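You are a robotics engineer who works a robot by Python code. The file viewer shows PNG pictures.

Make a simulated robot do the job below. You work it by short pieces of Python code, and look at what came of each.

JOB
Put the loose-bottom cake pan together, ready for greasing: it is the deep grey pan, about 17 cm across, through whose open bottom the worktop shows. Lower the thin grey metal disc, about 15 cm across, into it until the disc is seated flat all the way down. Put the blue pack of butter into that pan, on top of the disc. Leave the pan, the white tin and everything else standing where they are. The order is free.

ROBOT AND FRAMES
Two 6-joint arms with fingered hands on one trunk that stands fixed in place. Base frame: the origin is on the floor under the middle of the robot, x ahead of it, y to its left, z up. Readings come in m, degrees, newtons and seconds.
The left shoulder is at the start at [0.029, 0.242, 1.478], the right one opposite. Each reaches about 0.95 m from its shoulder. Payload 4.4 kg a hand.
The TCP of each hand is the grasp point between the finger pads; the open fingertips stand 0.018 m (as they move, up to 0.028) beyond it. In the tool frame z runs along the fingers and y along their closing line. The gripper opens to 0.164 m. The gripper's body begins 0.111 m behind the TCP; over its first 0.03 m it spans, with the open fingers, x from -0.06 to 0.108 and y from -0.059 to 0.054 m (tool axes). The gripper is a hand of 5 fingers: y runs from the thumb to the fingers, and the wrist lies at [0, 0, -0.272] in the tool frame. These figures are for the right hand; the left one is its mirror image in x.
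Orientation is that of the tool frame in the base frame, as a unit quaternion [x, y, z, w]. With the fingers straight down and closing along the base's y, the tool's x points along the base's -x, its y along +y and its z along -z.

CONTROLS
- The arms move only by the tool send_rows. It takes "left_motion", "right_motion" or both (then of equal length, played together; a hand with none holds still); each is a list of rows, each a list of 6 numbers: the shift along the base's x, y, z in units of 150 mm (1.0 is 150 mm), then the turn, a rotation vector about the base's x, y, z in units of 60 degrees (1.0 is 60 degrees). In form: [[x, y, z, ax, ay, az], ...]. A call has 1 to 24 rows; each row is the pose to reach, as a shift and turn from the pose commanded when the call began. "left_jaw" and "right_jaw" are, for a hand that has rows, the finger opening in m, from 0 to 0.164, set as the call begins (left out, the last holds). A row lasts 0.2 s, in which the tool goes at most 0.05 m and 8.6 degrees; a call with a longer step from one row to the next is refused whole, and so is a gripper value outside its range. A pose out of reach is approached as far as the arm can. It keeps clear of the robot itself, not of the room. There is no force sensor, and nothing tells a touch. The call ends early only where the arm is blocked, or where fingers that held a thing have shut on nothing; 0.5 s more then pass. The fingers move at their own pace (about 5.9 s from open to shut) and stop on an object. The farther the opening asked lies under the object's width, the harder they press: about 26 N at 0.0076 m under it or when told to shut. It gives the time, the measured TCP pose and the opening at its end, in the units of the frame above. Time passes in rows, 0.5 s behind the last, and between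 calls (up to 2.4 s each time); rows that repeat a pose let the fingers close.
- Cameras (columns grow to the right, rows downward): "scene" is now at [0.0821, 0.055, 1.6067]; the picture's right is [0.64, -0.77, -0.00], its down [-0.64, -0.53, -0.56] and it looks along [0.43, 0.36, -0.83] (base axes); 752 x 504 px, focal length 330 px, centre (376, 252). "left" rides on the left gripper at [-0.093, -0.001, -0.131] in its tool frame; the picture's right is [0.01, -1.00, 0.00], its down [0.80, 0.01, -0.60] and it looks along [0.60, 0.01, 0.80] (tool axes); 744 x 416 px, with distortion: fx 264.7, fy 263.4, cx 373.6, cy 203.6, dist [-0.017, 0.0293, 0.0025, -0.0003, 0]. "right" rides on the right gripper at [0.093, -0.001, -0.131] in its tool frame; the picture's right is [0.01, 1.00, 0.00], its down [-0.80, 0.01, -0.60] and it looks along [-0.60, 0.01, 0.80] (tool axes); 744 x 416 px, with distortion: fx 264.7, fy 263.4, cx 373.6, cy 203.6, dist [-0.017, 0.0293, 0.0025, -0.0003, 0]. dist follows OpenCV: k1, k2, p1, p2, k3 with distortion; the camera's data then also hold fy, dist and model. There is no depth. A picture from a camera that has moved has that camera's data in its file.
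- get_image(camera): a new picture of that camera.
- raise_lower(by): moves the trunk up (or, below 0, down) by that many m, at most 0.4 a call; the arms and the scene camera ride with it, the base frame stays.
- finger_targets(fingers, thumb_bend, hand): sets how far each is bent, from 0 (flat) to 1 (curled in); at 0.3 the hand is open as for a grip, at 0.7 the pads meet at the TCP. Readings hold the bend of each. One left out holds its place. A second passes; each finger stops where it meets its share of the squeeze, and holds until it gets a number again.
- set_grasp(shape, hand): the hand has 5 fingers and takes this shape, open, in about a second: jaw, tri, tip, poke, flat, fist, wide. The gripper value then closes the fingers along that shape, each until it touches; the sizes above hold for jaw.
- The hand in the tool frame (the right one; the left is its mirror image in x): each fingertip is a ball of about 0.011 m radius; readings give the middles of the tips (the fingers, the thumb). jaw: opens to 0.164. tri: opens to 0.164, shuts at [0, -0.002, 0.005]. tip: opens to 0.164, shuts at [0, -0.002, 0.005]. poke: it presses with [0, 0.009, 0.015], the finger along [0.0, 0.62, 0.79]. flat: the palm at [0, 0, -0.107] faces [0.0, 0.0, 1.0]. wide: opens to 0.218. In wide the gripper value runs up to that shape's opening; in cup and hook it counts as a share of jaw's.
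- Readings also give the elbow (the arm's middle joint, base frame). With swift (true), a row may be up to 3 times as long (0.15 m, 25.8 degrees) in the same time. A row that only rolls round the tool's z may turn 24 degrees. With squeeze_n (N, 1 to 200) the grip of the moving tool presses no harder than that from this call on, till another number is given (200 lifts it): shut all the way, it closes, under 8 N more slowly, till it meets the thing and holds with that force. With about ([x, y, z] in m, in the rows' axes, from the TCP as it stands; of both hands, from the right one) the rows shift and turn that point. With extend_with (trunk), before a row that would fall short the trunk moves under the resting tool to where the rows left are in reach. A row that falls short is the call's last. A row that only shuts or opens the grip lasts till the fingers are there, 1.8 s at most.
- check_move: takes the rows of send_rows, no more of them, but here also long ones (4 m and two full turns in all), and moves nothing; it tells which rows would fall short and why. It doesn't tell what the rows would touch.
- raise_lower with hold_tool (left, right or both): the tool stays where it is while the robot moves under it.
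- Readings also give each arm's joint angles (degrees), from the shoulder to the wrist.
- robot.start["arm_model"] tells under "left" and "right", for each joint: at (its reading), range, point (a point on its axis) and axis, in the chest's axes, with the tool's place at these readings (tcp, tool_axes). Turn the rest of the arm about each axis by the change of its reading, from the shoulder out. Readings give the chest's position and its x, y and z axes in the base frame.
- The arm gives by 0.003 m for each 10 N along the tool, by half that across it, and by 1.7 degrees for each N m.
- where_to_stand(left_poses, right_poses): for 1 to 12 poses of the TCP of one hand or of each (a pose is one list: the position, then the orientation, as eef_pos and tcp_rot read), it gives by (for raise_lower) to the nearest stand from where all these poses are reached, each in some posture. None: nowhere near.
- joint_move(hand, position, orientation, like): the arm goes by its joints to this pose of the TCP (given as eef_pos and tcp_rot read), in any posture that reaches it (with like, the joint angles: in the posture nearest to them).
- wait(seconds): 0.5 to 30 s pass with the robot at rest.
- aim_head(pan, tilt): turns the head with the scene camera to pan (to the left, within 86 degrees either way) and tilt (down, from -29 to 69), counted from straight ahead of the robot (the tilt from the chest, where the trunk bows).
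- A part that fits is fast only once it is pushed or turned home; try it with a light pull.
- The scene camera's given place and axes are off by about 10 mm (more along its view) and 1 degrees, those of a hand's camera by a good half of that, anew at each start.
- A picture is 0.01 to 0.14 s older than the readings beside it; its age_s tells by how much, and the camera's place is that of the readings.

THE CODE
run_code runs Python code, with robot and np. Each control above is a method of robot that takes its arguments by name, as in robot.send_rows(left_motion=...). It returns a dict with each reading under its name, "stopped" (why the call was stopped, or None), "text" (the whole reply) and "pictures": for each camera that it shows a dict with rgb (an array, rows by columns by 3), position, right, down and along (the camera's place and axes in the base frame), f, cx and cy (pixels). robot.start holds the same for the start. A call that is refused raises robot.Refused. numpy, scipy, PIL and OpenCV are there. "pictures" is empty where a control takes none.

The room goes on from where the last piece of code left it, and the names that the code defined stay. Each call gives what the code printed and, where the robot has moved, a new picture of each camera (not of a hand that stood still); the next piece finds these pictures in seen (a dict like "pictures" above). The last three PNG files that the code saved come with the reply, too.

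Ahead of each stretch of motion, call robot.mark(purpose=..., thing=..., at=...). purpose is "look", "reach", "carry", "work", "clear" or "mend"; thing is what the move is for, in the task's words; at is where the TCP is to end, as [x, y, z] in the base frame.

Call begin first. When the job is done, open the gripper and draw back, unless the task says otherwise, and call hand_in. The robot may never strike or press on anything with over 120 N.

Request:
begin()

```text
The code runs in /workdir/runs/start0.
time: 0.0
left_eef_pos: [0.4558, 0.5019, 1.2212]
left_tcp_rot: [0.0, 1.0, -0.004, 0.005]
left_gripper_width: 0.1638
left_shape: jaw
left_bend: [0.3, 0.3]
left_fingertips: [[-0.0433, 0.0935, 0.0061], [-0.0147, 0.0934, 0.0056], [0.0138, 0.0931, 0.006], [0.0432, 0.0934, 0.0062], [-0.0002, -0.0965, 0.003]]
left_joint angles: [23.2, 66.8, 0.0, 99.3, -107.9, 114.3, -73.3]
left_elbow: [0.1486, 0.5604, 1.3663]
right_eef_pos: [0.6621, -0.2412, 1.1009]
right_tcp_rot: [0.0, 1.0, -0.001, -0.001]
right_gripper_width: 0.1638
right_shape: jaw
right_bend: [0.3, 0.3]
right_fingertips: [[0.0432, 0.0931, 0.0073], [0.0145, 0.0933, 0.0072], [-0.0138, 0.0931, 0.0066], [-0.0429, 0.0929, 0.0074], [0.0005, -0.0963, 0.0043]]
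right_joint angles: [52.9, 14.3, 0.0, 57.7, 16.3, -108.8, -82.2]
right_elbow: [0.3362, -0.2787, 1.3004]
trunk travel left (down, up): [-0.728, 0.014]
chest position: [0.0094, 0.0039, 1.4751]
chest axes: [[1.0, 0.0, -0.0065], [0.0, 1.0, -0.0024], [0.0065, 0.0024, 1.0]]
head pan, tilt: [39.8, 55.7]
at 0 s; pictures: scene, right, left
```

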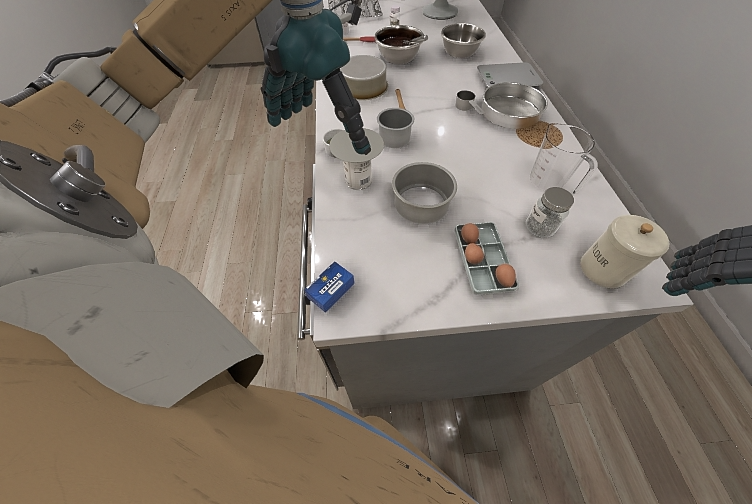

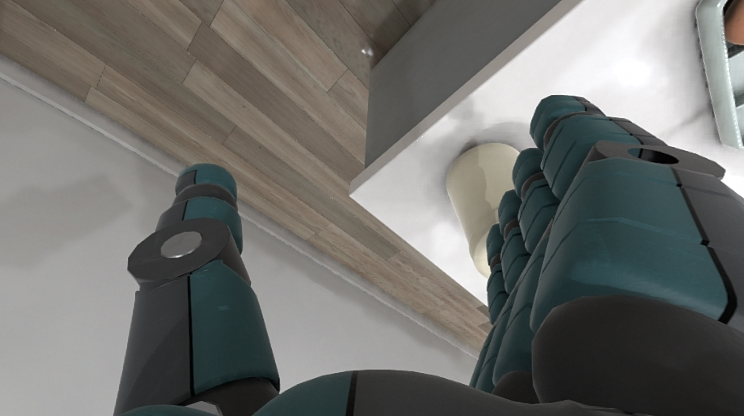

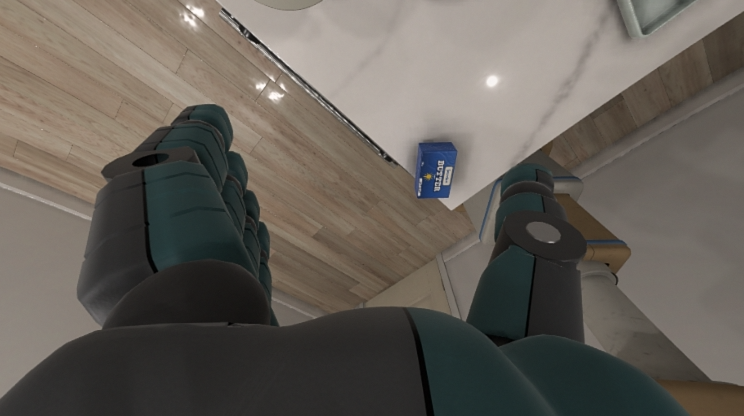

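```python
import numpy as np, cv2
from PIL import Image
S=robot.start
print(S.keys())
for k,v in S['pictures'].items():
    print(k,{a:(b if a!='rgb' else b.shape) for a,b in v.items()})
print(S['arm_model'])
def crop(p,x0,y0,x1,y1,s,name):
    im=Image.fromarray(p['rgb']).crop((x0,y0,x1,y1)).resize(((x1-x0)*s,(y1-y0)*s),Image.BICUBIC); im.save(name)
crop(S['pictures']['scene'],290,90,490,240,6,'a.png')
crop(S['pictures']['scene'],280,230,400,350,6,'b.png')
crop(S['pictures']['scene'],300,0,700,350,3,'c.png')
```

```text
dict_keys(['stopped', 'text', 'time', 'left_eef_pos', 'left_tcp_rot', 'left_gripper_width', 'left_shape', 'left_bend', 'left_fingertips', 'left_joint angles', 'left_elbow', 'right_eef_pos', 'right_tcp_rot', 'right_gripper_width', 'right_shape', 'right_bend', 'right_fingertips', 'right_joint angles', 'right_elbow', 'trunk travel left (down, up)', 'chest position', 'chest axes', 'head pan, tilt', 'pictures', 'arm_model'])
scene {'position': array([0.0821, 0.055 , 1.6067]), 'right': array([ 0.6406, -0.7679, -0.0025]), 'down': array([-0.6381, -0.5305, -0.5581]), 'along': array([ 0.4272,  0.3591, -0.8298]), 'f': 329.7, 'cx': 376.0, 'cy': 252.0, 'age_s': 0.044, 'rgb': (504, 752, 3)}
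right {'position': array([ 0.5707, -0.2442,  1.2323]), 'right': array([-0.0117,  0.9999, -0.0024]), 'down': array([0.8019, 0.0109, 0.5975]), 'along': array([ 0.5974,  0.0051, -0.8019]), 'f': 264.7, 'cx': 373.6, 'cy': 203.6, 'fy': 263.4, 'dist': array([-0.017 ,  0.0293,  0.0025, -0.0003,  0.    ]), 'model': 'radial', 'age_s': 0.036, 'rgb': (416, 744, 3)}
left {'position': array([0.5475, 0.5017, 1.3531]), 'right': array([-0.0127, -0.9999,  0.0078]), 'down': array([-0.806 ,  0.0149,  0.5918]), 'along': array([-0.5919,  0.0012, -0.8061]), 'f': 264.7, 'cx': 373.6, 'cy': 203.6, 'fy': 263.4, 'dist': array([-0.017 ,  0.0293,  0.0025, -0.0003,  0.    ]), 'model': 'radial', 'age_s': 0.043, 'rgb': (416, 744, 3)}
{'left': {'at': [23.21, 66.8, 0.0, 99.3, -107.93, 114.34, -73.28], 'range': [[-66.0, 170.0], [-23.0, 147.0], [0.0, 0.0], [2.0, 144.0], [-164.0, 164.0], [-115.0, 115.0], [-172.0, 172.0]], 'point': [[0.01, 0.1669, 0.0016], [0.0184, 0.2384, 0.0034], [0.0457, 0.3343, -0.0326], [0.1378, 0.5546, -0.105], [0.2403, 0.5541, -0.0683], [0.4318, 0.496, 0.0277], [0.4331, 0.4959, -0.0273]], 'axis': [[0.002, -0.9546, -0.2978], [0.9165, -0.1174, 0.3825], [0.0, 0.0, 0.0], [0.306, -0.4101, -0.8592], [-0.8628, 0.262, -0.4324], [0.2886, 0.9574, 0.0041], [-0.0225, 0.0025, 0.9997]], 'slides': [False, False, False, False, False, False, False], 'tcp': [0.4379, 0.4953, -0.2442], 'tool_axes': [[-0.9997, 0.0009, -0.0225], [0.001, 1.0, -0.0025], [0.0225, -0.0025, -0.9997]]}, 'right': {'at': [52.86, 14.32, 0.0, 57.67, 16.35, -108.82, -82.17], 'range': [[-66.0, 170.0], [-23.0, 147.0], [0.0, 0.0], [2.0, 144.0], [-164.0, 164.0], [-115.0, 115.0], [-172.0, 172.0]], 'point': [[0.01, -0.1739, 0.0007], [0.0269, -0.2434, 0.0087], [0.1118, -0.2571, -0.0534], [0.3283, -0.2818, -0.1748], [0.4368, -0.2756, -0.1678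], [0.6441, -0.2471, -0.0936], [0.6447, -0.2469, -0.1486]], 'axis': [[-0.002, -0.956, 0.2932], [-0.5986, -0.2338, -0.7662], [0.0, 0.0, 0.0], [0.0382, -0.9637, 0.2642], [0.9337, 0.1286, 0.3341], [0.1368, -0.9906, -0.0011], [0.0119, 0.0028, -0.9999]], 'slides': [False, False, False, False, False, False, False], 'tcp': [0.6473, -0.2463, -0.3656], 'tool_axes': [[-0.9999, -0.0006, -0.0119], [-0.0006, 1.0, 0.0028], [0.0119, 0.0028, -0.9999]]}}
at 0 s; pictures: a.png, b.png, c.png
```

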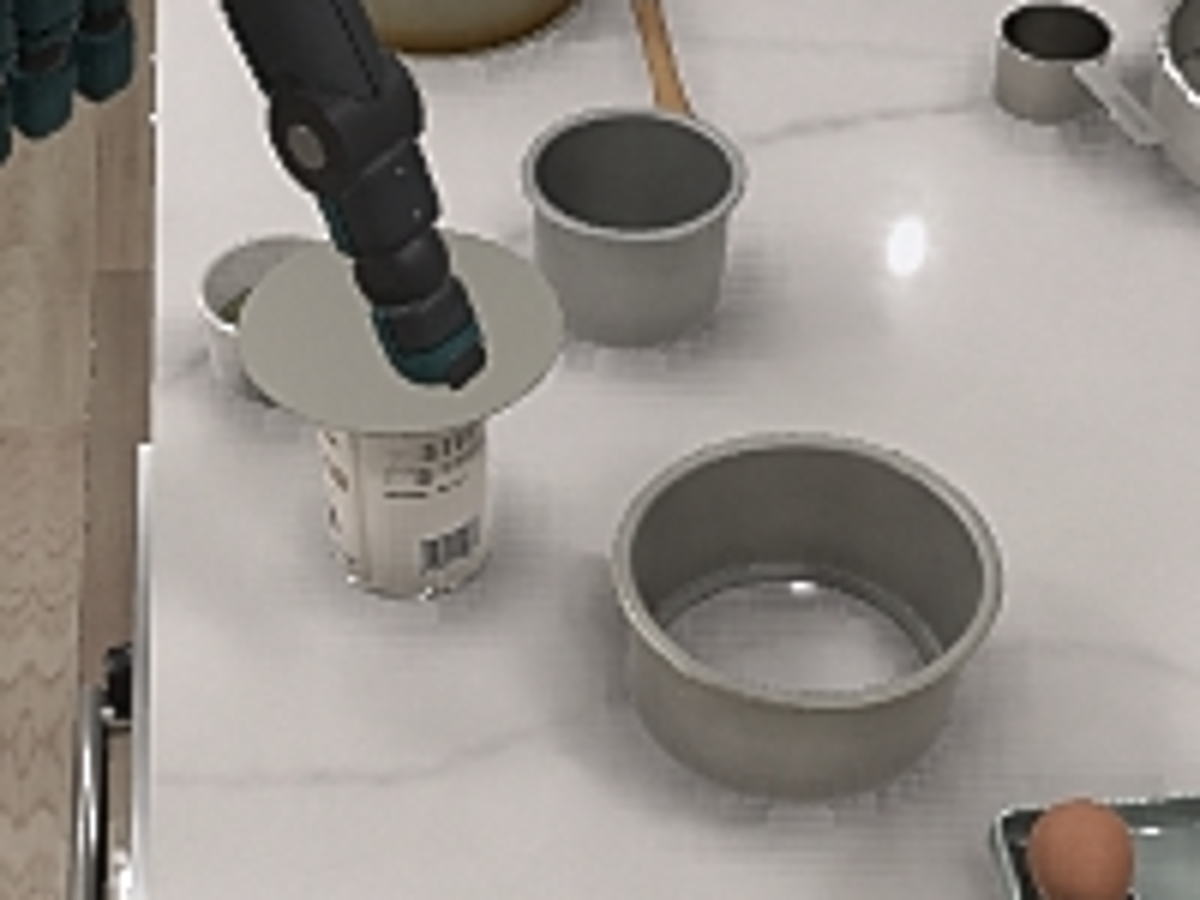

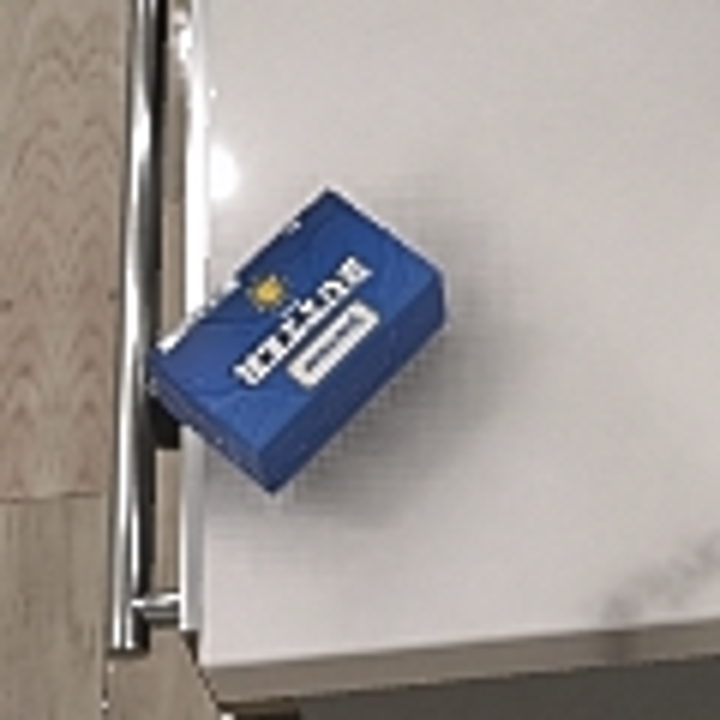

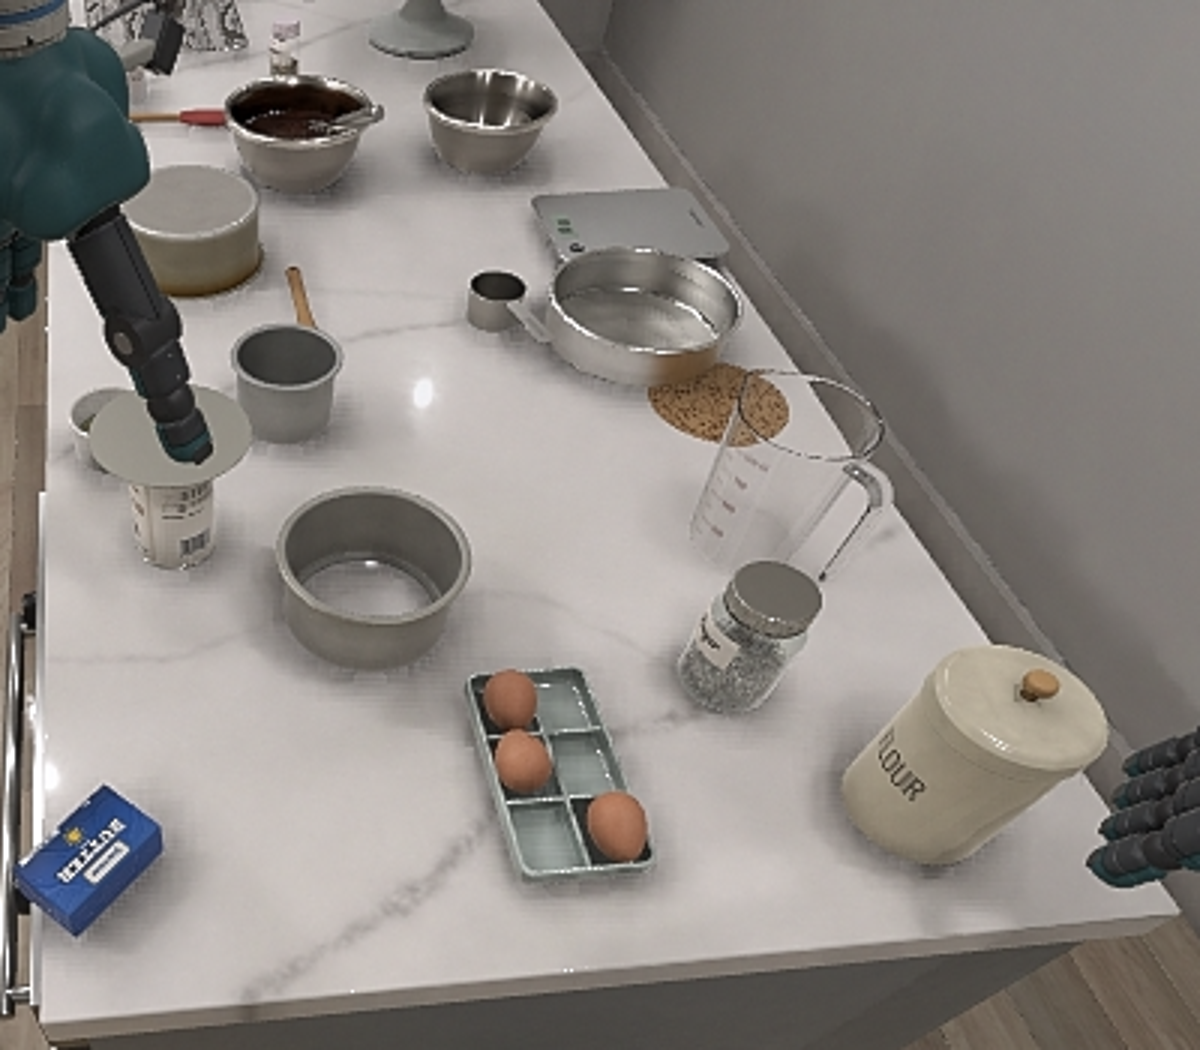

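```python
from scipy.spatial.transform import Rotation as R
from scipy.optimize import least_squares
def ray(p,u,v):
    if 'dist' in p:
        K=np.array([[p['f'],0,p['cx']],[0,p['fy'],p['cy']],[0,0,1]])
        x,y=cv2.undistortPoints(np.array([[[u,v]]],float),K,np.array(p['dist']))[0,0]
    else: x,y=(u-p['cx'])/p['f'],(v-p['cy'])/p['f']
    d=p['along']+x*p['right']+y*p['down']; return np.array(p['position']),d/np.linalg.norm(d)
def proj(p,X):
    X=np.atleast_2d(X)-p['position']; z=X@p['along']; x=X@p['right']/z; y=X@p['down']/z
    if 'dist' in p:
        k1,k2,p1,p2,k3=p['dist']; r2=x*x+y*y; g=1+k1*r2+k2*r2*r2+k3*r2**3
        x,y=x*g+2*p1*x*y+p2*(r2+2*x*x), y*g+p1*(r2+2*y*y)+2*p2*x*y
        return np.c_[p['f']*x+p['cx'],p['fy']*y+p['cy']]
    return np.c_[p['f']*x+p['cx'],p['f']*y+p['cy']]
def onz(p,u,v,z):
    o,d=ray(p,u,v); return o+d*(z-o[2])/d[2]
def tri(*obs):
    A=np.zeros((3,3));b=np.zeros(3);rs=[]
    for p,u,v in obs:
        o,d=ray(p,u,v);M=np.eye(3)-np.outer(d,d);A+=M;b+=M@o;rs.append((o,M))
    X=np.linalg.solve(A,b); return X.round(4),[round(float(np.linalg.norm(M@(X-o))),4) for o,M in rs]
P0=S['pictures']
crop(P0['left'],380,110,500,230,8,'a.png')
crop(P0['right'],320,120,540,300,5,'b.png')
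crop(P0['left'],200,0,744,120,2,'c.png')
```

```text
at 0 s; pictures: a.png, b.png, c.png
```

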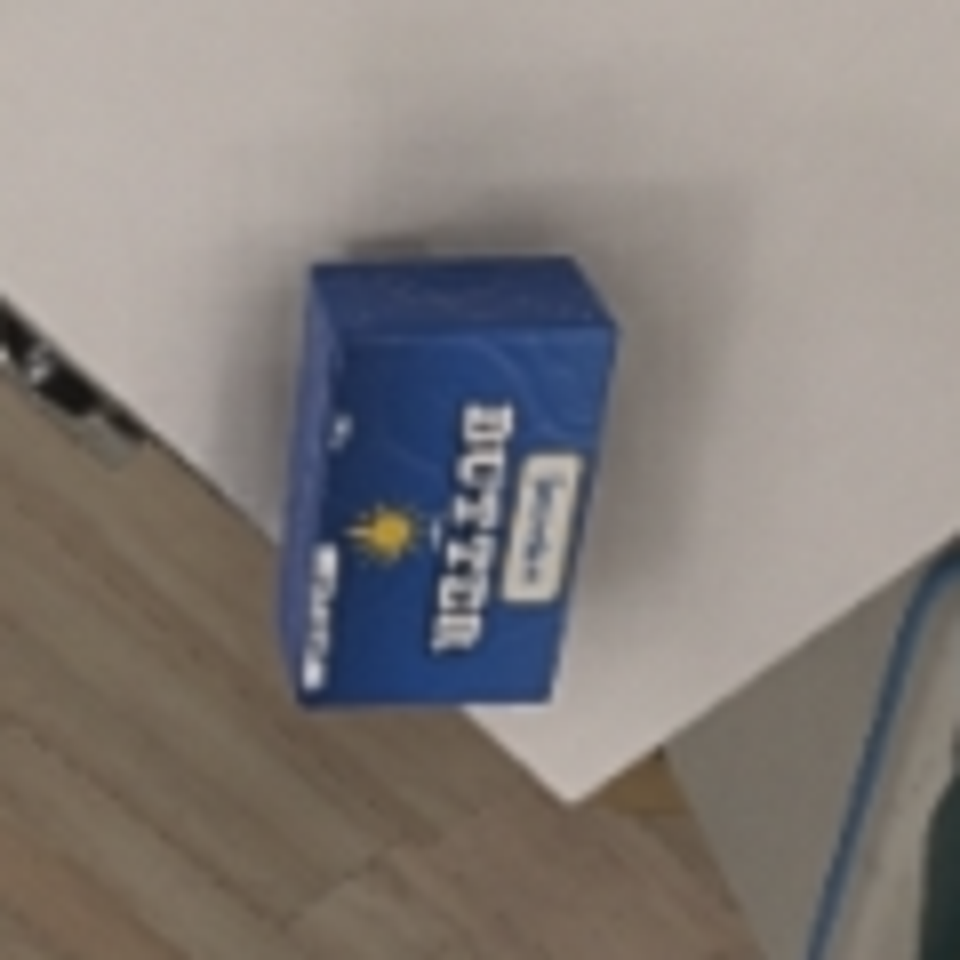

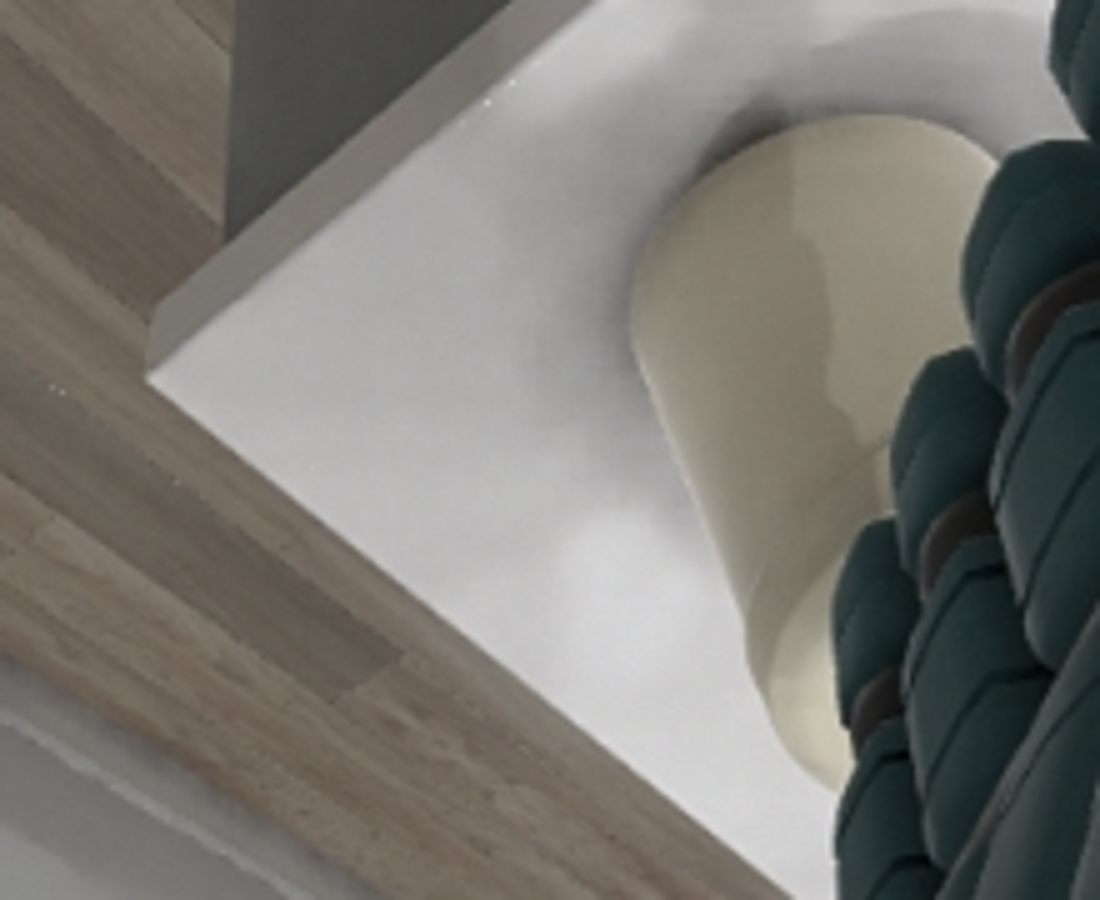

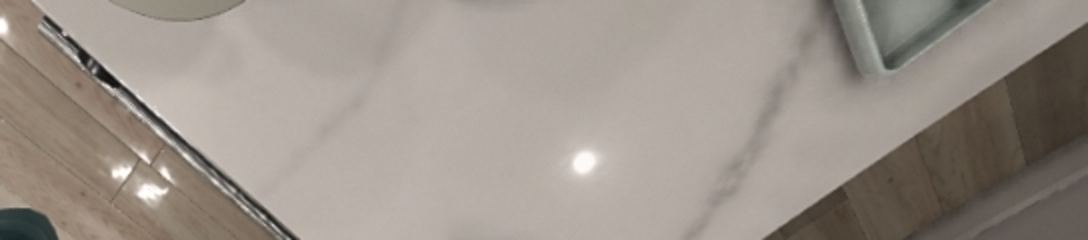

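```python
def cp(x0,y0,s): return lambda a,b:(x0+a/s-0.5,y0+b/s-0.5)
sb=cp(280,230,6); la=cp(380,110,8); rb=cp(320,120,5); sc=cp(300,0,3); sa=cp(290,90,6)
s,l,r=P0['scene'],P0['left'],P0['right']
print('corner',tri((s,*sb(203,665)),(l,*la(570,805))))
print('corner2',tri((s,*sc(1177,913)),(r,*rb(148,378))))
for a,b in [((330,188),(345,335)),((442,272),(617,325)),((258,452),(551,700)),((150,355),(300,707))]:
    print('butter',tri((s,*sb(*a)),(l,*la(*b))))
print('butter bottom',tri((s,*sb(445,320)),(l,*la(572,257))))
print('sun',tri((s,*sb(267,291)),(l,*la(390,531))))
```

```text
corner (array([0.1806, 0.3262, 0.8803]), [0.0023, 0.0023])
corner2 (array([ 0.7723, -0.2783,  0.9367]), [0.0046, 0.0046])
butter (array([0.3472, 0.4133, 0.9245]), [0.0019, 0.0019])
butter (array([0.3478, 0.3527, 0.9221]), [0.0021, 0.0021])
butter (array([0.246 , 0.3527, 0.9227]), [0.0011, 0.0011])
butter (array([0.2472, 0.4144, 0.9244]), [0.0024, 0.0024])
butter bottom (array([0.3469, 0.3531, 0.8829]), [0.0018, 0.0018])
sun (array([0.2967, 0.3984, 0.9247]), [0.0013, 0.0013])
at 0 s; pictures: none, as the robot has not moved
```

```python
ims=[robot.get_image(camera='scene')['pictures']['scene'] for i in range(8)]
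sm=dict(ims[0]); sm['rgb']=np.mean([i['rgb'].astype(float) for i in ims],0).round().astype(np.uint8)
print(sm['position'],sm['along'])
crop(sm,384,152,464,232,14,'a.png')
crop(sm,316,118,396,198,14,'b.png')
```

```text
[0.0821 0.055  1.6067] [ 0.4272  0.3591 -0.8298]
at 0 s; pictures: a.png, b.png
```

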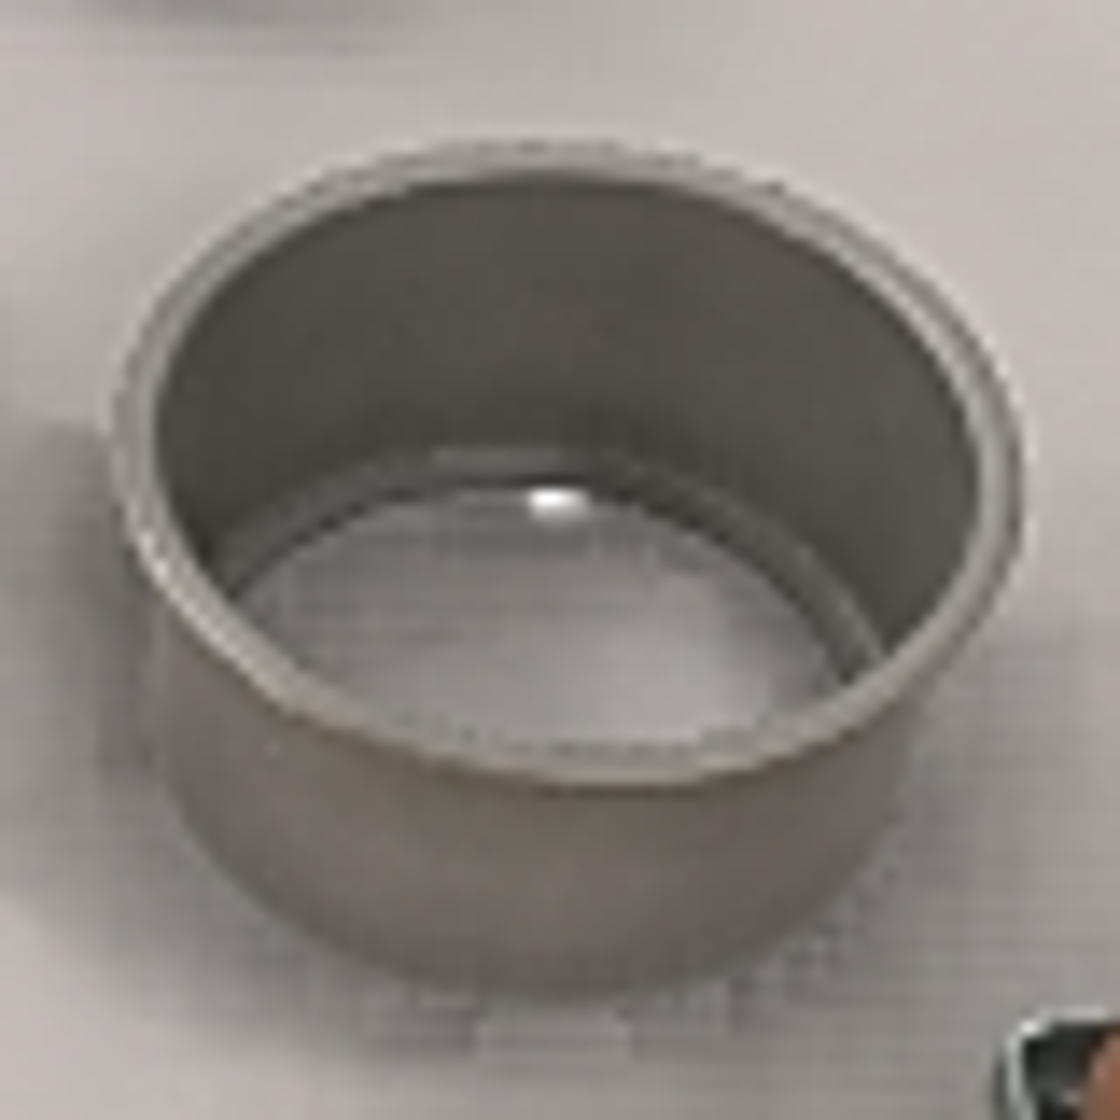

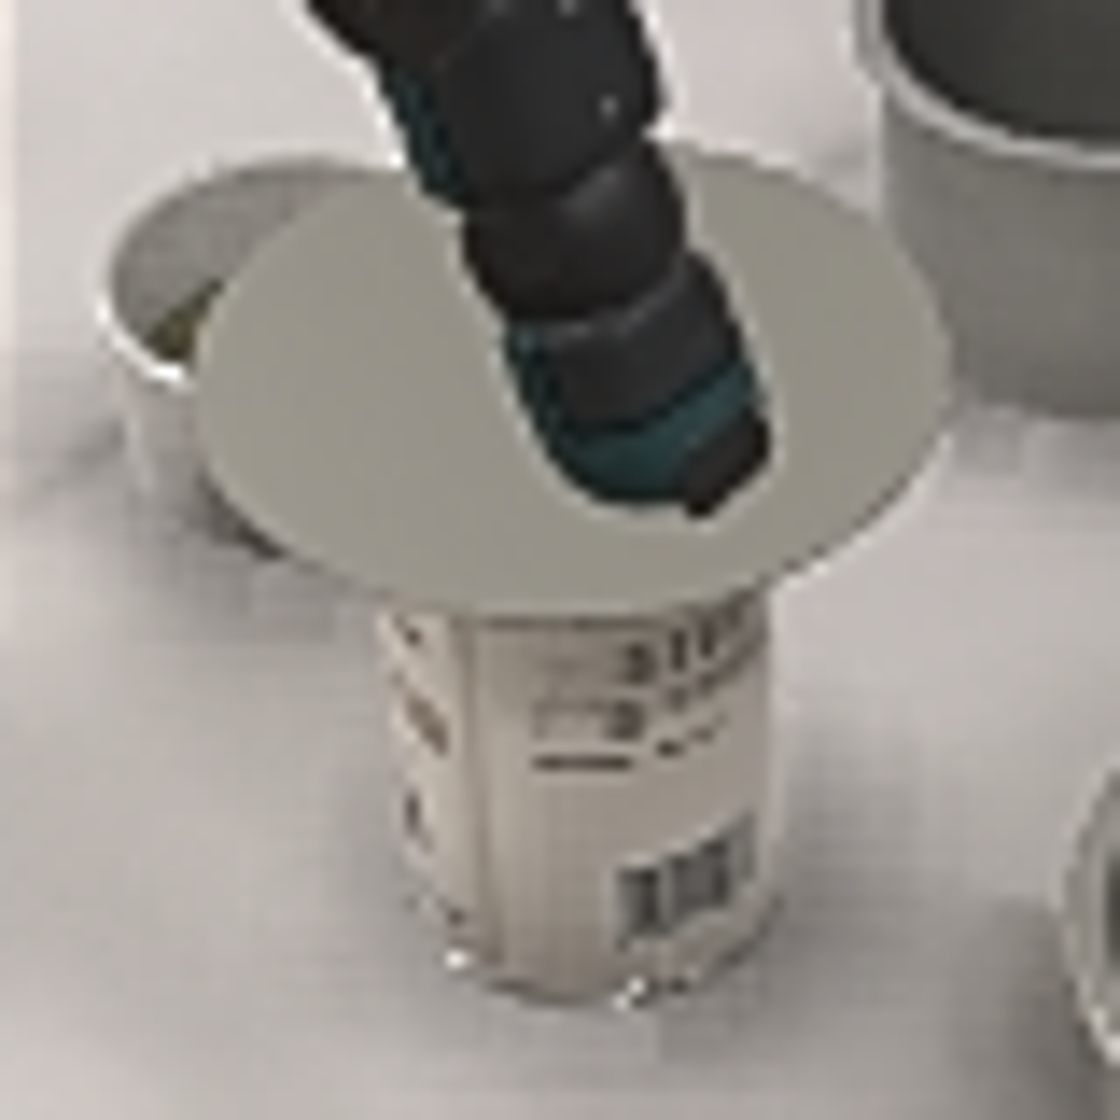

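```python
def circ(p,pts,z):
    X=np.array([onz(p,u,v,z)[:2] for u,v in pts])
    f=least_squares(lambda q:np.linalg.norm(X-q[:2],axis=1)-q[2],[*X.mean(0),.07])
    return f.x.round(4),np.abs(f.fun).max().round(4)
pa=cp(384,152,14); pb=cp(316,118,14)
rim_in=[pa(*q) for q in [(153,440),(200,320),(300,232),(420,185),(540,172),(700,195),(850,275),(950,385),(982,490),(940,600),(850,685),(740,732),(600,748),(430,725),(290,660),(200,565)]]
rim_out=[pa(*q) for q in [(108,440),(170,290),(320,185),(540,142),(780,190),(950,320),(1028,490),(980,630),(850,735),(620,790),(420,765),(250,680),(150,570)]]
bot_out=[pa(*q) for q in [(165,740),(230,860),(350,950),(550,1000),(720,970),(840,885),(905,770)]]
hole=[pa(*q) for q in [(240,600),(330,530),(450,490),(620,500),(720,545),(800,620),(835,680)]]
ledge=[pa(*q) for q in [(215,555),(330,480),(480,445),(620,455),(760,510),(850,600),(885,650)]]
for z in [.95,.96,.97,.98]: print(z,circ(s,rim_in,z),circ(s,rim_out,z))
print('bot',circ(s,bot_out,.882),'hole',circ(s,hole,.882),'ledge',circ(s,ledge,.885))
disc=[pb(*q) for q in [(195,390),(230,290),(320,205),(390,172),(700,150),(820,190),(910,265),(950,370),(915,470),(820,555),(700,603),(560,618),(420,600),(300,550),(220,465)]]
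tinb=[pb(*q) for q in [(405,880),(455,960),(530,995),(620,1000),(700,975),(770,910)]]
for z in [.98,.99,1.0,1.01]: print(z,circ(s,disc,z))
print('tin',circ(s,tinb,.882))
lc=cp(200,0,2)
for z in [.98,.99,1.0,1.01]:
    c=circ(s,disc,z)[0]
    print(z,[np.linalg.norm(onz(l,*lc(*q),z)[:2]-c[:2]).round(4) for q in [(115,3),(180,21),(243,2)]])
```

```text
0.95 (array([0.6824, 0.384 , 0.0807]), np.float64(0.0015)) (array([0.6821, 0.3837, 0.0902]), np.float64(0.0012))
0.96 (array([0.6733, 0.379 , 0.0795]), np.float64(0.0015)) (array([0.673 , 0.3787, 0.0888]), np.float64(0.0012))
0.97 (array([0.6641, 0.374 , 0.0782]), np.float64(0.0015)) (array([0.6639, 0.3737, 0.0875]), np.float64(0.0012))
0.98 (array([0.655, 0.369, 0.077]), np.float64(0.0015)) (array([0.6547, 0.3686, 0.0861]), np.float64(0.0012))
bot (array([0.6769, 0.379 , 0.0778]), np.float64(0.0012)) hole (array([0.6749, 0.3791, 0.0667]), np.float64(0.0008)) ledge (array([0.6749, 0.3781, 0.0776]), np.float64(0.001))
0.98 (array([0.6627, 0.6162, 0.0785]), np.float64(0.0009))
0.99 (array([0.6535, 0.6072, 0.0772]), np.float64(0.0009))
1.0 (array([0.6442, 0.5983, 0.076 ]), np.float64(0.0008))
1.01 (array([0.6349, 0.5893, 0.0747]), np.float64(0.0008))
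tin (array([0.6285, 0.5865, 0.0418]), np.float64(0.0003))
0.98 [np.float64(0.1057), np.float64(0.1152), np.float64(0.1203)]
0.99 [np.float64(0.0977), np.float64(0.1051), np.float64(0.1088)]
1.0 [np.float64(0.0901), np.float64(0.0951), np.float64(0.0974)]
1.01 [np.float64(0.0832), np.float64(0.0855), np.float64(0.086)]
at 0 s; pictures: none, as the robot has not moved
```

```python
crop(sm,240,0,400,170,6,'a.png')
crop(sm,650,210,752,310,8,'b.png')
def T(d,h='left'):
    return np.array(d[h+'_eef_pos']),R.from_quat(d[h+'_tcp_rot'])
def tips(d,h='left'):
    p,Q=T(d,h); return p+Q.apply(np.array(d[h+'_fingertips']))
for h in ['left','right']:
    print(h,proj(s,tips(S,h)).round(1),proj(P0[h],tips(S,h)).round(1))
def draw(p,items,box=None,sc=2,name='a.png'):
    H,W=p['rgb'].shape[:2]
    x0,y0,x1,y1=box or (0,0,W,H)
    im=np.array(Image.fromarray(p['rgb']).crop((x0,y0,x1,y1)).resize(((x1-x0)*sc,(y1-y0)*sc),Image.BICUBIC))
    for X,col in items:
        for u,v in proj(p,X):
            if abs(u)<3000 and abs(v)<3000: cv2.circle(im,(int(round((u+.5-x0)*sc)),int(round((v+.5-y0)*sc))),1,col,-1)
    Image.fromarray(im).save(name)
def ring(c,r,n=(0,0,1),N=72):
    n=np.array(n,float);n/=np.linalg.norm(n);a=np.cross(n,[1,0,0.01]);a/=np.linalg.norm(a);b=np.cross(n,a)
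    t=np.linspace(0,2*np.pi,N,endpoint=False);return np.array(c)+r*(np.outer(np.cos(t),a)+np.outer(np.sin(t),b))
def balls(p,X,r=.011): return [(ring(x,r,x-p['position'],40),(255,0,0)) for x in X]
draw(sm,balls(sm,tips(S)),(240,0,400,170),6,'a.png')
draw(sm,balls(sm,tips(S,'right')),(650,210,752,310),8,'b.png')
draw(l,balls(l,tips(S)),None,2,'c.png')
```

```text
left [[306.6  94.1]
 [296.6 100. ]
 [286.4 106.5]
 [275.2 113.3]
 [360.5 139. ]] [[196.2 126.1]
 [216.1 173.2]
 [232.7 210.2]
 [245.8 241.6]
 [530.5 192.4]]
right [[659.8 281.2]
 [664.  270.4]
 [668.5 260.1]
 [672.3 250.4]
 [795.4 328.6]] [[553.6 123.1]
 [533.7 170.2]
 [517.8 208. ]
 [503.6 238.8]
 [220.7 189.1]]
at 0 s; pictures: a.png, b.png, c.png
```

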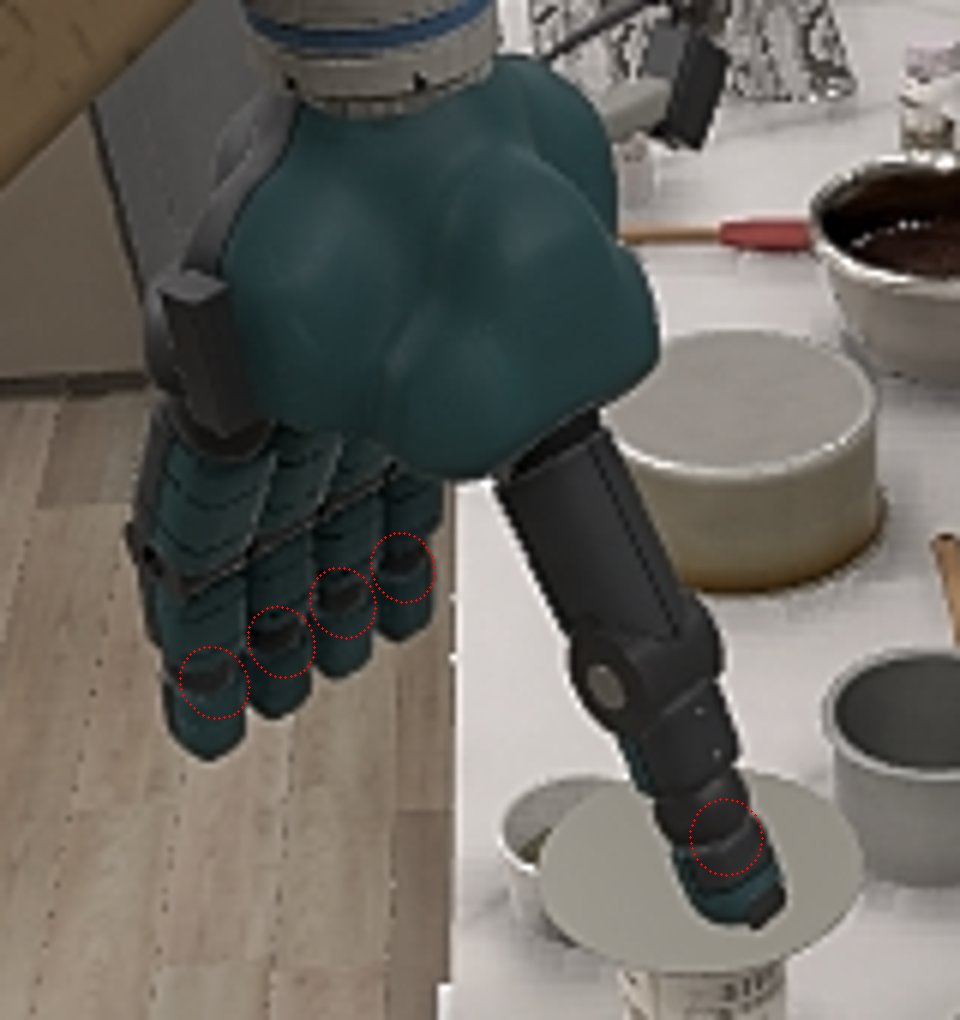

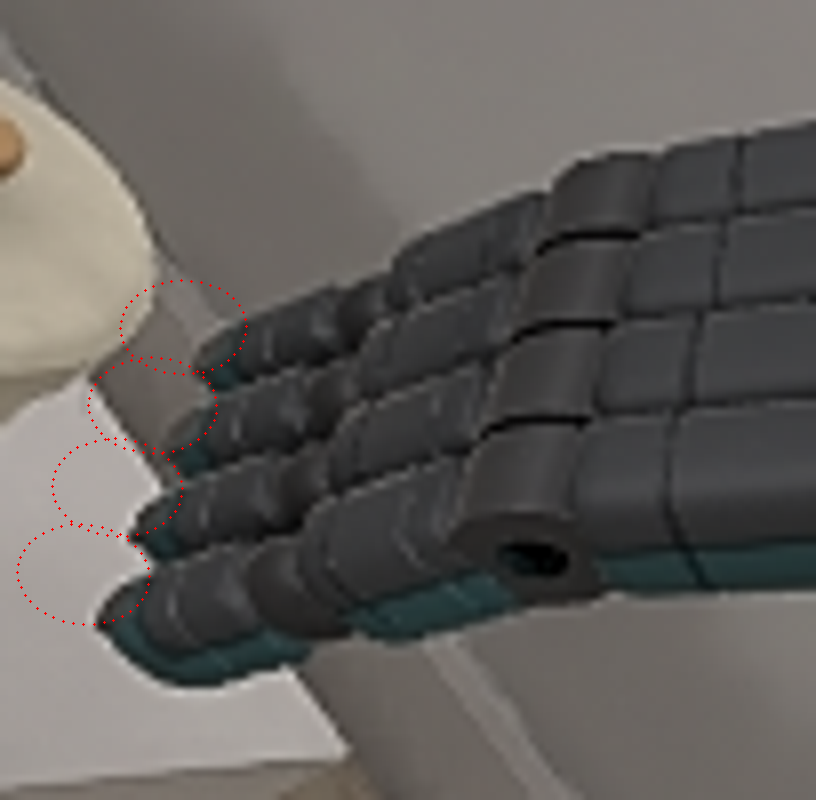

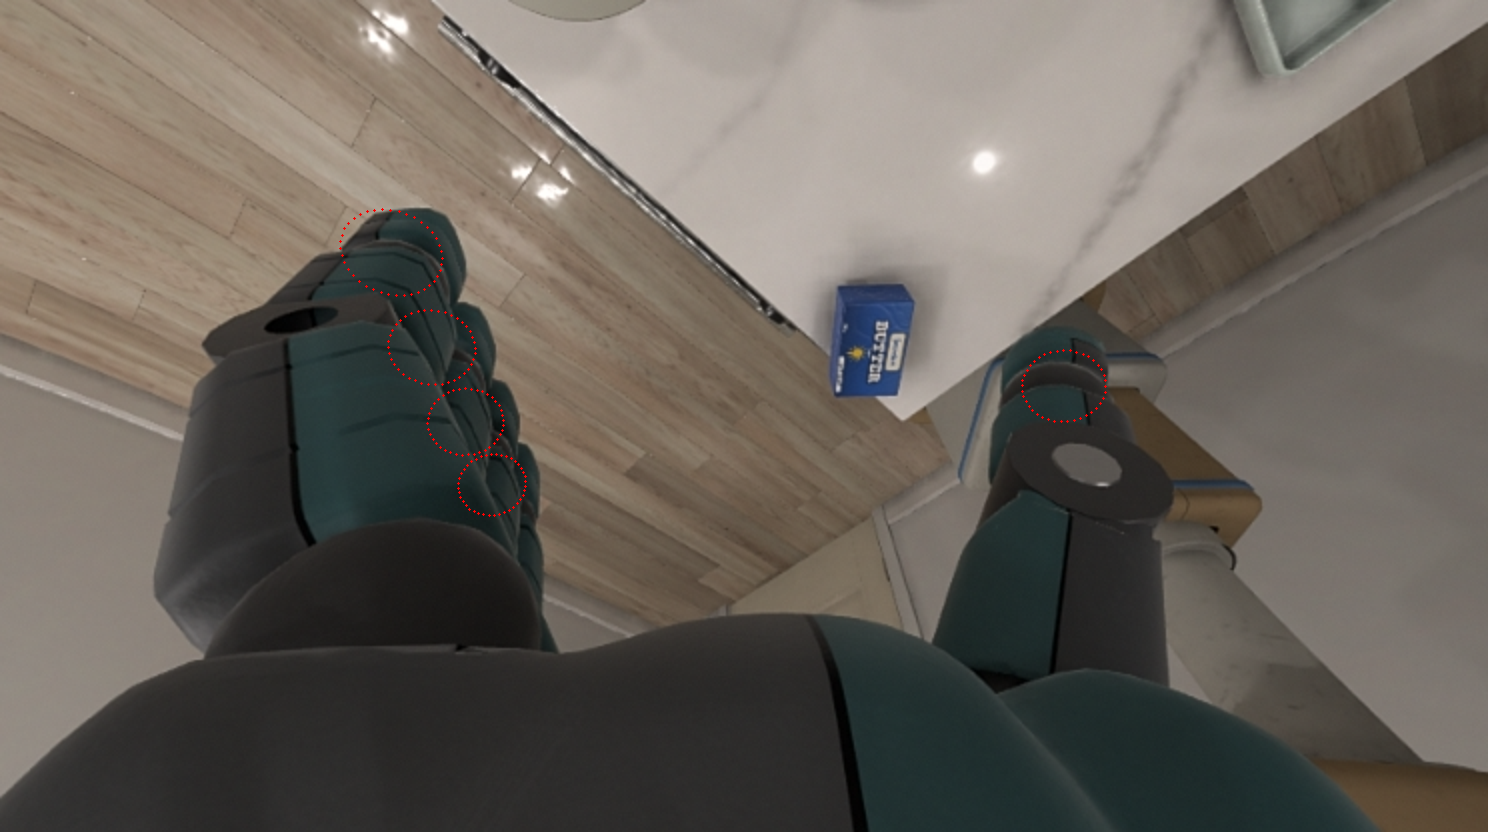

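```python
AM=S['arm_model']['left']; q0=np.array(AM['at']); rng=np.array(AM['range'])
def fk_c(q):
    p=np.array(AM['tcp']);M=np.array(AM['tool_axes']).T; el=np.array(AM['point'][3])
    for i in range(6,-1,-1):
        a=np.array(AM['axis'][i]);c=np.array(AM['point'][i])
        Q=R.from_rotvec(a*np.radians(q[i]-q0[i])).as_matrix(); p=c+Q@(p-c);M=Q@M
        if i<3: el=c+Q@(el-c)
    return p,M,el
p_,Q_=T(S); pc,Mc,_=fk_c(q0); off=p_-pc
def fk(q):
    p,M,e=fk_c(q); return p+off,R.from_matrix(M),e+off
idx=[0,1,3,4,5,6]
def ik(p,Q,seed):
    def f(x):
        q=np.zeros(7);q[idx]=x;a,B,_=fk(q);return np.r_[(a-p),.2*(B*Q.inv()).as_rotvec()]
    o=least_squares(f,np.clip(np.array(seed)[idx],rng[idx,0]+.01,rng[idx,1]-.01),bounds=(rng[idx,0],rng[idx,1]),x_scale=50)
    q=np.zeros(7);q[idx]=o.x;return q,np.linalg.norm(o.fun)
def ori(psi,th,roll=0):
    a,t=np.radians([psi,th]);z=np.array([np.cos(a)*np.cos(t),np.sin(a)*np.cos(t),-np.sin(t)]);x=np.array([-np.sin(a),np.cos(a),0])
    return R.from_matrix(np.c_[x,np.cross(z,x),z])*R.from_euler('z',roll,degrees=True)
def hd(psi): return np.array([np.cos(np.radians(psi)),np.sin(np.radians(psi)),0])
def allik(p,Q,n=25):
    out=[];g=np.random.default_rng(0)
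    for i in range(n):
        q,e=ik(p,Q,g.uniform(rng[:,0],rng[:,1]))
        if e<1e-3 and not any(np.abs(q-o).max()<3 for o in out): out.append(q)
    return [o.round(0).tolist() for o in out]
D=np.array([.627,.583,1.02]);PAN=np.array([.675,.379,.96])
for psi in [-10,0,15,30]:
    print('grasp',psi,allik(D-.06*hd(psi),ori(psi,0),12))
for psi in [-30,-15,0]:
    print('place',psi,allik(PAN-.04*hd(psi)+[0,0,.015],ori(psi,40),12))
```

```text
grasp -10 [[4.0, 41.0, 0.0, 43.0, -12.0, 50.0, 49.0]]
grasp 0 [[-3.0, 37.0, 0.0, 60.0, 2.0, 33.0, 36.0]]
grasp 15 [[-6.0, 30.0, 0.0, 73.0, -137.0, -21.0, 170.0], [-6.0, 30.0, 0.0, 73.0, 43.0, 21.0, -10.0]]
grasp 30 [[-4.0, 21.0, 0.0, 77.0, -100.0, -28.0, 125.0], [-4.0, 21.0, 0.0, 77.0, 80.0, 28.0, -55.0]]
place -30 [[13.0, 35.0, 0.0, 70.0, -108.0, 50.0, 128.0], [13.0, 35.0, 0.0, 70.0, 72.0, -50.0, -52.0]]
place -15 [[8.0, 30.0, 0.0, 83.0, -132.0, 44.0, 156.0], [8.0, 30.0, 0.0, 83.0, 48.0, -44.0, -24.0]]
place 0 [[6.0, 22.0, 0.0, 90.0, 20.0, -46.0, 2.0]]
at 0 s; pictures: none, as the robot has not moved
```

```python
cur=dict(p=T(S)[0],Q=T(S)[1],d=S)
def rows_of(poses):
    return [list(map(float,np.r_[(p-cur['p'])/.15,np.degrees((Q*cur['Q'].inv()).as_rotvec())/60])) for p,Q in poses]
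def ease(n):
    t=np.arange(1,n+1)/n; return .5*t+.5*(.5-.5*np.cos(np.pi*t))
def line(p1,Q1,n,p0=None,Q0=None,via=None):
    p0=cur['p'] if p0 is None else p0; Q0=cur['Q'] if Q0 is None else Q0
    rv=(Q1*Q0.inv()).as_rotvec(); p1=np.array(p1); v=(p0+p1)/2 if via is None else np.array(via)
    return [((1-t)**2*p0+2*t*(1-t)*v+t*t*p1,R.from_rotvec(rv*t)*Q0) for t in ease(n)]
def sim(poses,show=True):
    q=np.array(cur['d']['left_joint angles']);pp,QQ=cur['p'],cur['Q']
    for p,Q in poses:
        q,e=ik(p,Q,q)
        if show: print(p.round(3),q.round(0),round(e,4),'step',np.linalg.norm(p-pp).round(3),np.degrees((Q*QQ.inv()).magnitude()).round(1))
        pp,QQ=p,Q
    print(robot.check_move(left_motion=rows_of(poses))['text'][:600])
def camat(p,Q):
    c=dict(l);c['position']=p+Q.apply([-.093,-.001,-.131]);c['right']=Q.apply([.01,-1,0]);c['down']=Q.apply([.8,.01,-.6]);c['along']=Q.apply([.6,.01,.8]);return c
psi=-10
pre=D-.16*hd(psi)+[0,0,.035]
path=line(pre,ori(psi,6),20)
sim(path)
for p,Q in path: print(proj(camat(p,Q),[D,PAN]).round(0).tolist())
```

```text
[0.456 0.505 1.217] [  22.   67.    0.  101. -109.  112.  -75.] 0.0 step 0.006 3.4
[0.457 0.509 1.211] [  19.   69.    0.  104. -110.  109.  -77.] 0.0 step 0.007 4.2
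[0.457 0.513 1.204] [  15.   71.    0.  107. -111.  104.  -79.] 0.0 step 0.008 4.9
[0.458 0.518 1.197] [  11.   74.    0.  110. -113.   97.  -81.] 0.0 step 0.009 5.6
[0.459 0.523 1.188] [   6.   77.    0.  114. -115.   90.  -82.] 0.0 step 0.01 6.2
[0.459 0.529 1.179] [  -1.   81.    0.  117. -118.   80.  -83.] 0.0 step 0.011 6.7
[0.46  0.536 1.169] [  -8.   84.    0.  119. -123.   70.  -83.] 0.0 step 0.012 7.2
[0.461 0.542 1.159] [ -15.   87.    0.  121. -130.   60.  -82.] 0.0 step 0.012 7.5
[0.462 0.549 1.149] [ -21.   88.    0.  122. -140.   51.  -80.] 0.0 step 0.013 7.8
[0.463 0.556 1.138] [ -27.   86.    0.  121. -151.   43.  -80.] 0.0 step 0.013 7.9
[0.463 0.563 1.127] [ -30.   82.    0.  120. -163.   37.  -81.] 0.0 step 0.013 7.9
[0.464 0.57  1.117] [ -30.   77.    0.  115. -164.   30.  -90.] 0.0112 step 0.013 7.8
[0.465 0.577 1.107] [ -30.   73.    0.  110. -164.   19. -100.] 0.0196 step 0.012 7.5
[0.466 0.583 1.097] [ -29.   68.    0.  103. -164.    6. -111.] 0.021 step 0.012 7.2
[0.467 0.589 1.088] [ -30.   62.    0.   99. -113.   -5. -172.] 0.0053 step 0.011 6.7
[0.467 0.595 1.08 ] [ -29.   59.    0.   94. -150.  -10. -142.] 0.0 step 0.01 6.2
[0.468 0.6   1.072] [ -27.   56.    0.   89. -164.  -18. -134.] 0.0029 step 0.009 5.6
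[0.469 0.604 1.065] [ -26.   54.    0.   86. -164.  -22. -139.] 0.0131 step 0.008 4.9
[0.469 0.608 1.06 ] [ -25.   53.    0.   83. -164.  -25. -143.] 0.0225 step 0.007 4.2
[0.469 0.611 1.055] [ -24.   51.    0.   82. -164.  -28. -146.] 0.0307 step 0.006 3.4
left hand would fall short: row 12, 13, 14, 15, 16, 17, 18, 19, 20 (row 12: joint 4 at its end (1 is at the shoulder); short by 0.006 m and 4.0 degrees; another posture of the arm reaches the last pose; with extend_with the robot looks for a place from which the rows are in reach)
left fingertips at the last pose, as now bent (base frame): [[0.474, 0.563, 1.149], [0.479, 0.592, 1.149], [0.483, 0.619, 1.149], [0.488, 0.648, 1.149], [0.459, 0.61, 0.961]]
[[277.0, -92.0], [517.0, -188.0]]
[[287.0, -68.0], [518.0, -177.0]]
[[296.0, -45.0], [521.0, -167.0]]
[[306.0, -23.0], [524.0, -158.0]]
[[316.0, -3.0], [528.0, -152.0]]
[[326.0, 15.0], [533.0, -149.0]]
[[336.0, 32.0], [538.0, -149.0]]
[[345.0, 46.0], [542.0, -152.0]]
[[354.0, 58.0], [545.0, -159.0]]
[[362.0, 68.0], [546.0, -167.0]]
[[369.0, 77.0], [545.0, -176.0]]
[[375.0, 84.0], [539.0, -185.0]]
[[380.0, 90.0], [531.0, -190.0]]
[[383.0, 94.0], [519.0, -191.0]]
[[386.0, 98.0], [505.0, -188.0]]
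[[388.0, 102.0], [491.0, -181.0]]
[[389.0, 105.0], [478.0, -172.0]]
[[389.0, 107.0], [467.0, -162.0]]
[[390.0, 110.0], [457.0, -152.0]]
[[390.0, 112.0], [449.0, -143.0]]
at 0 s; pictures: scene
```

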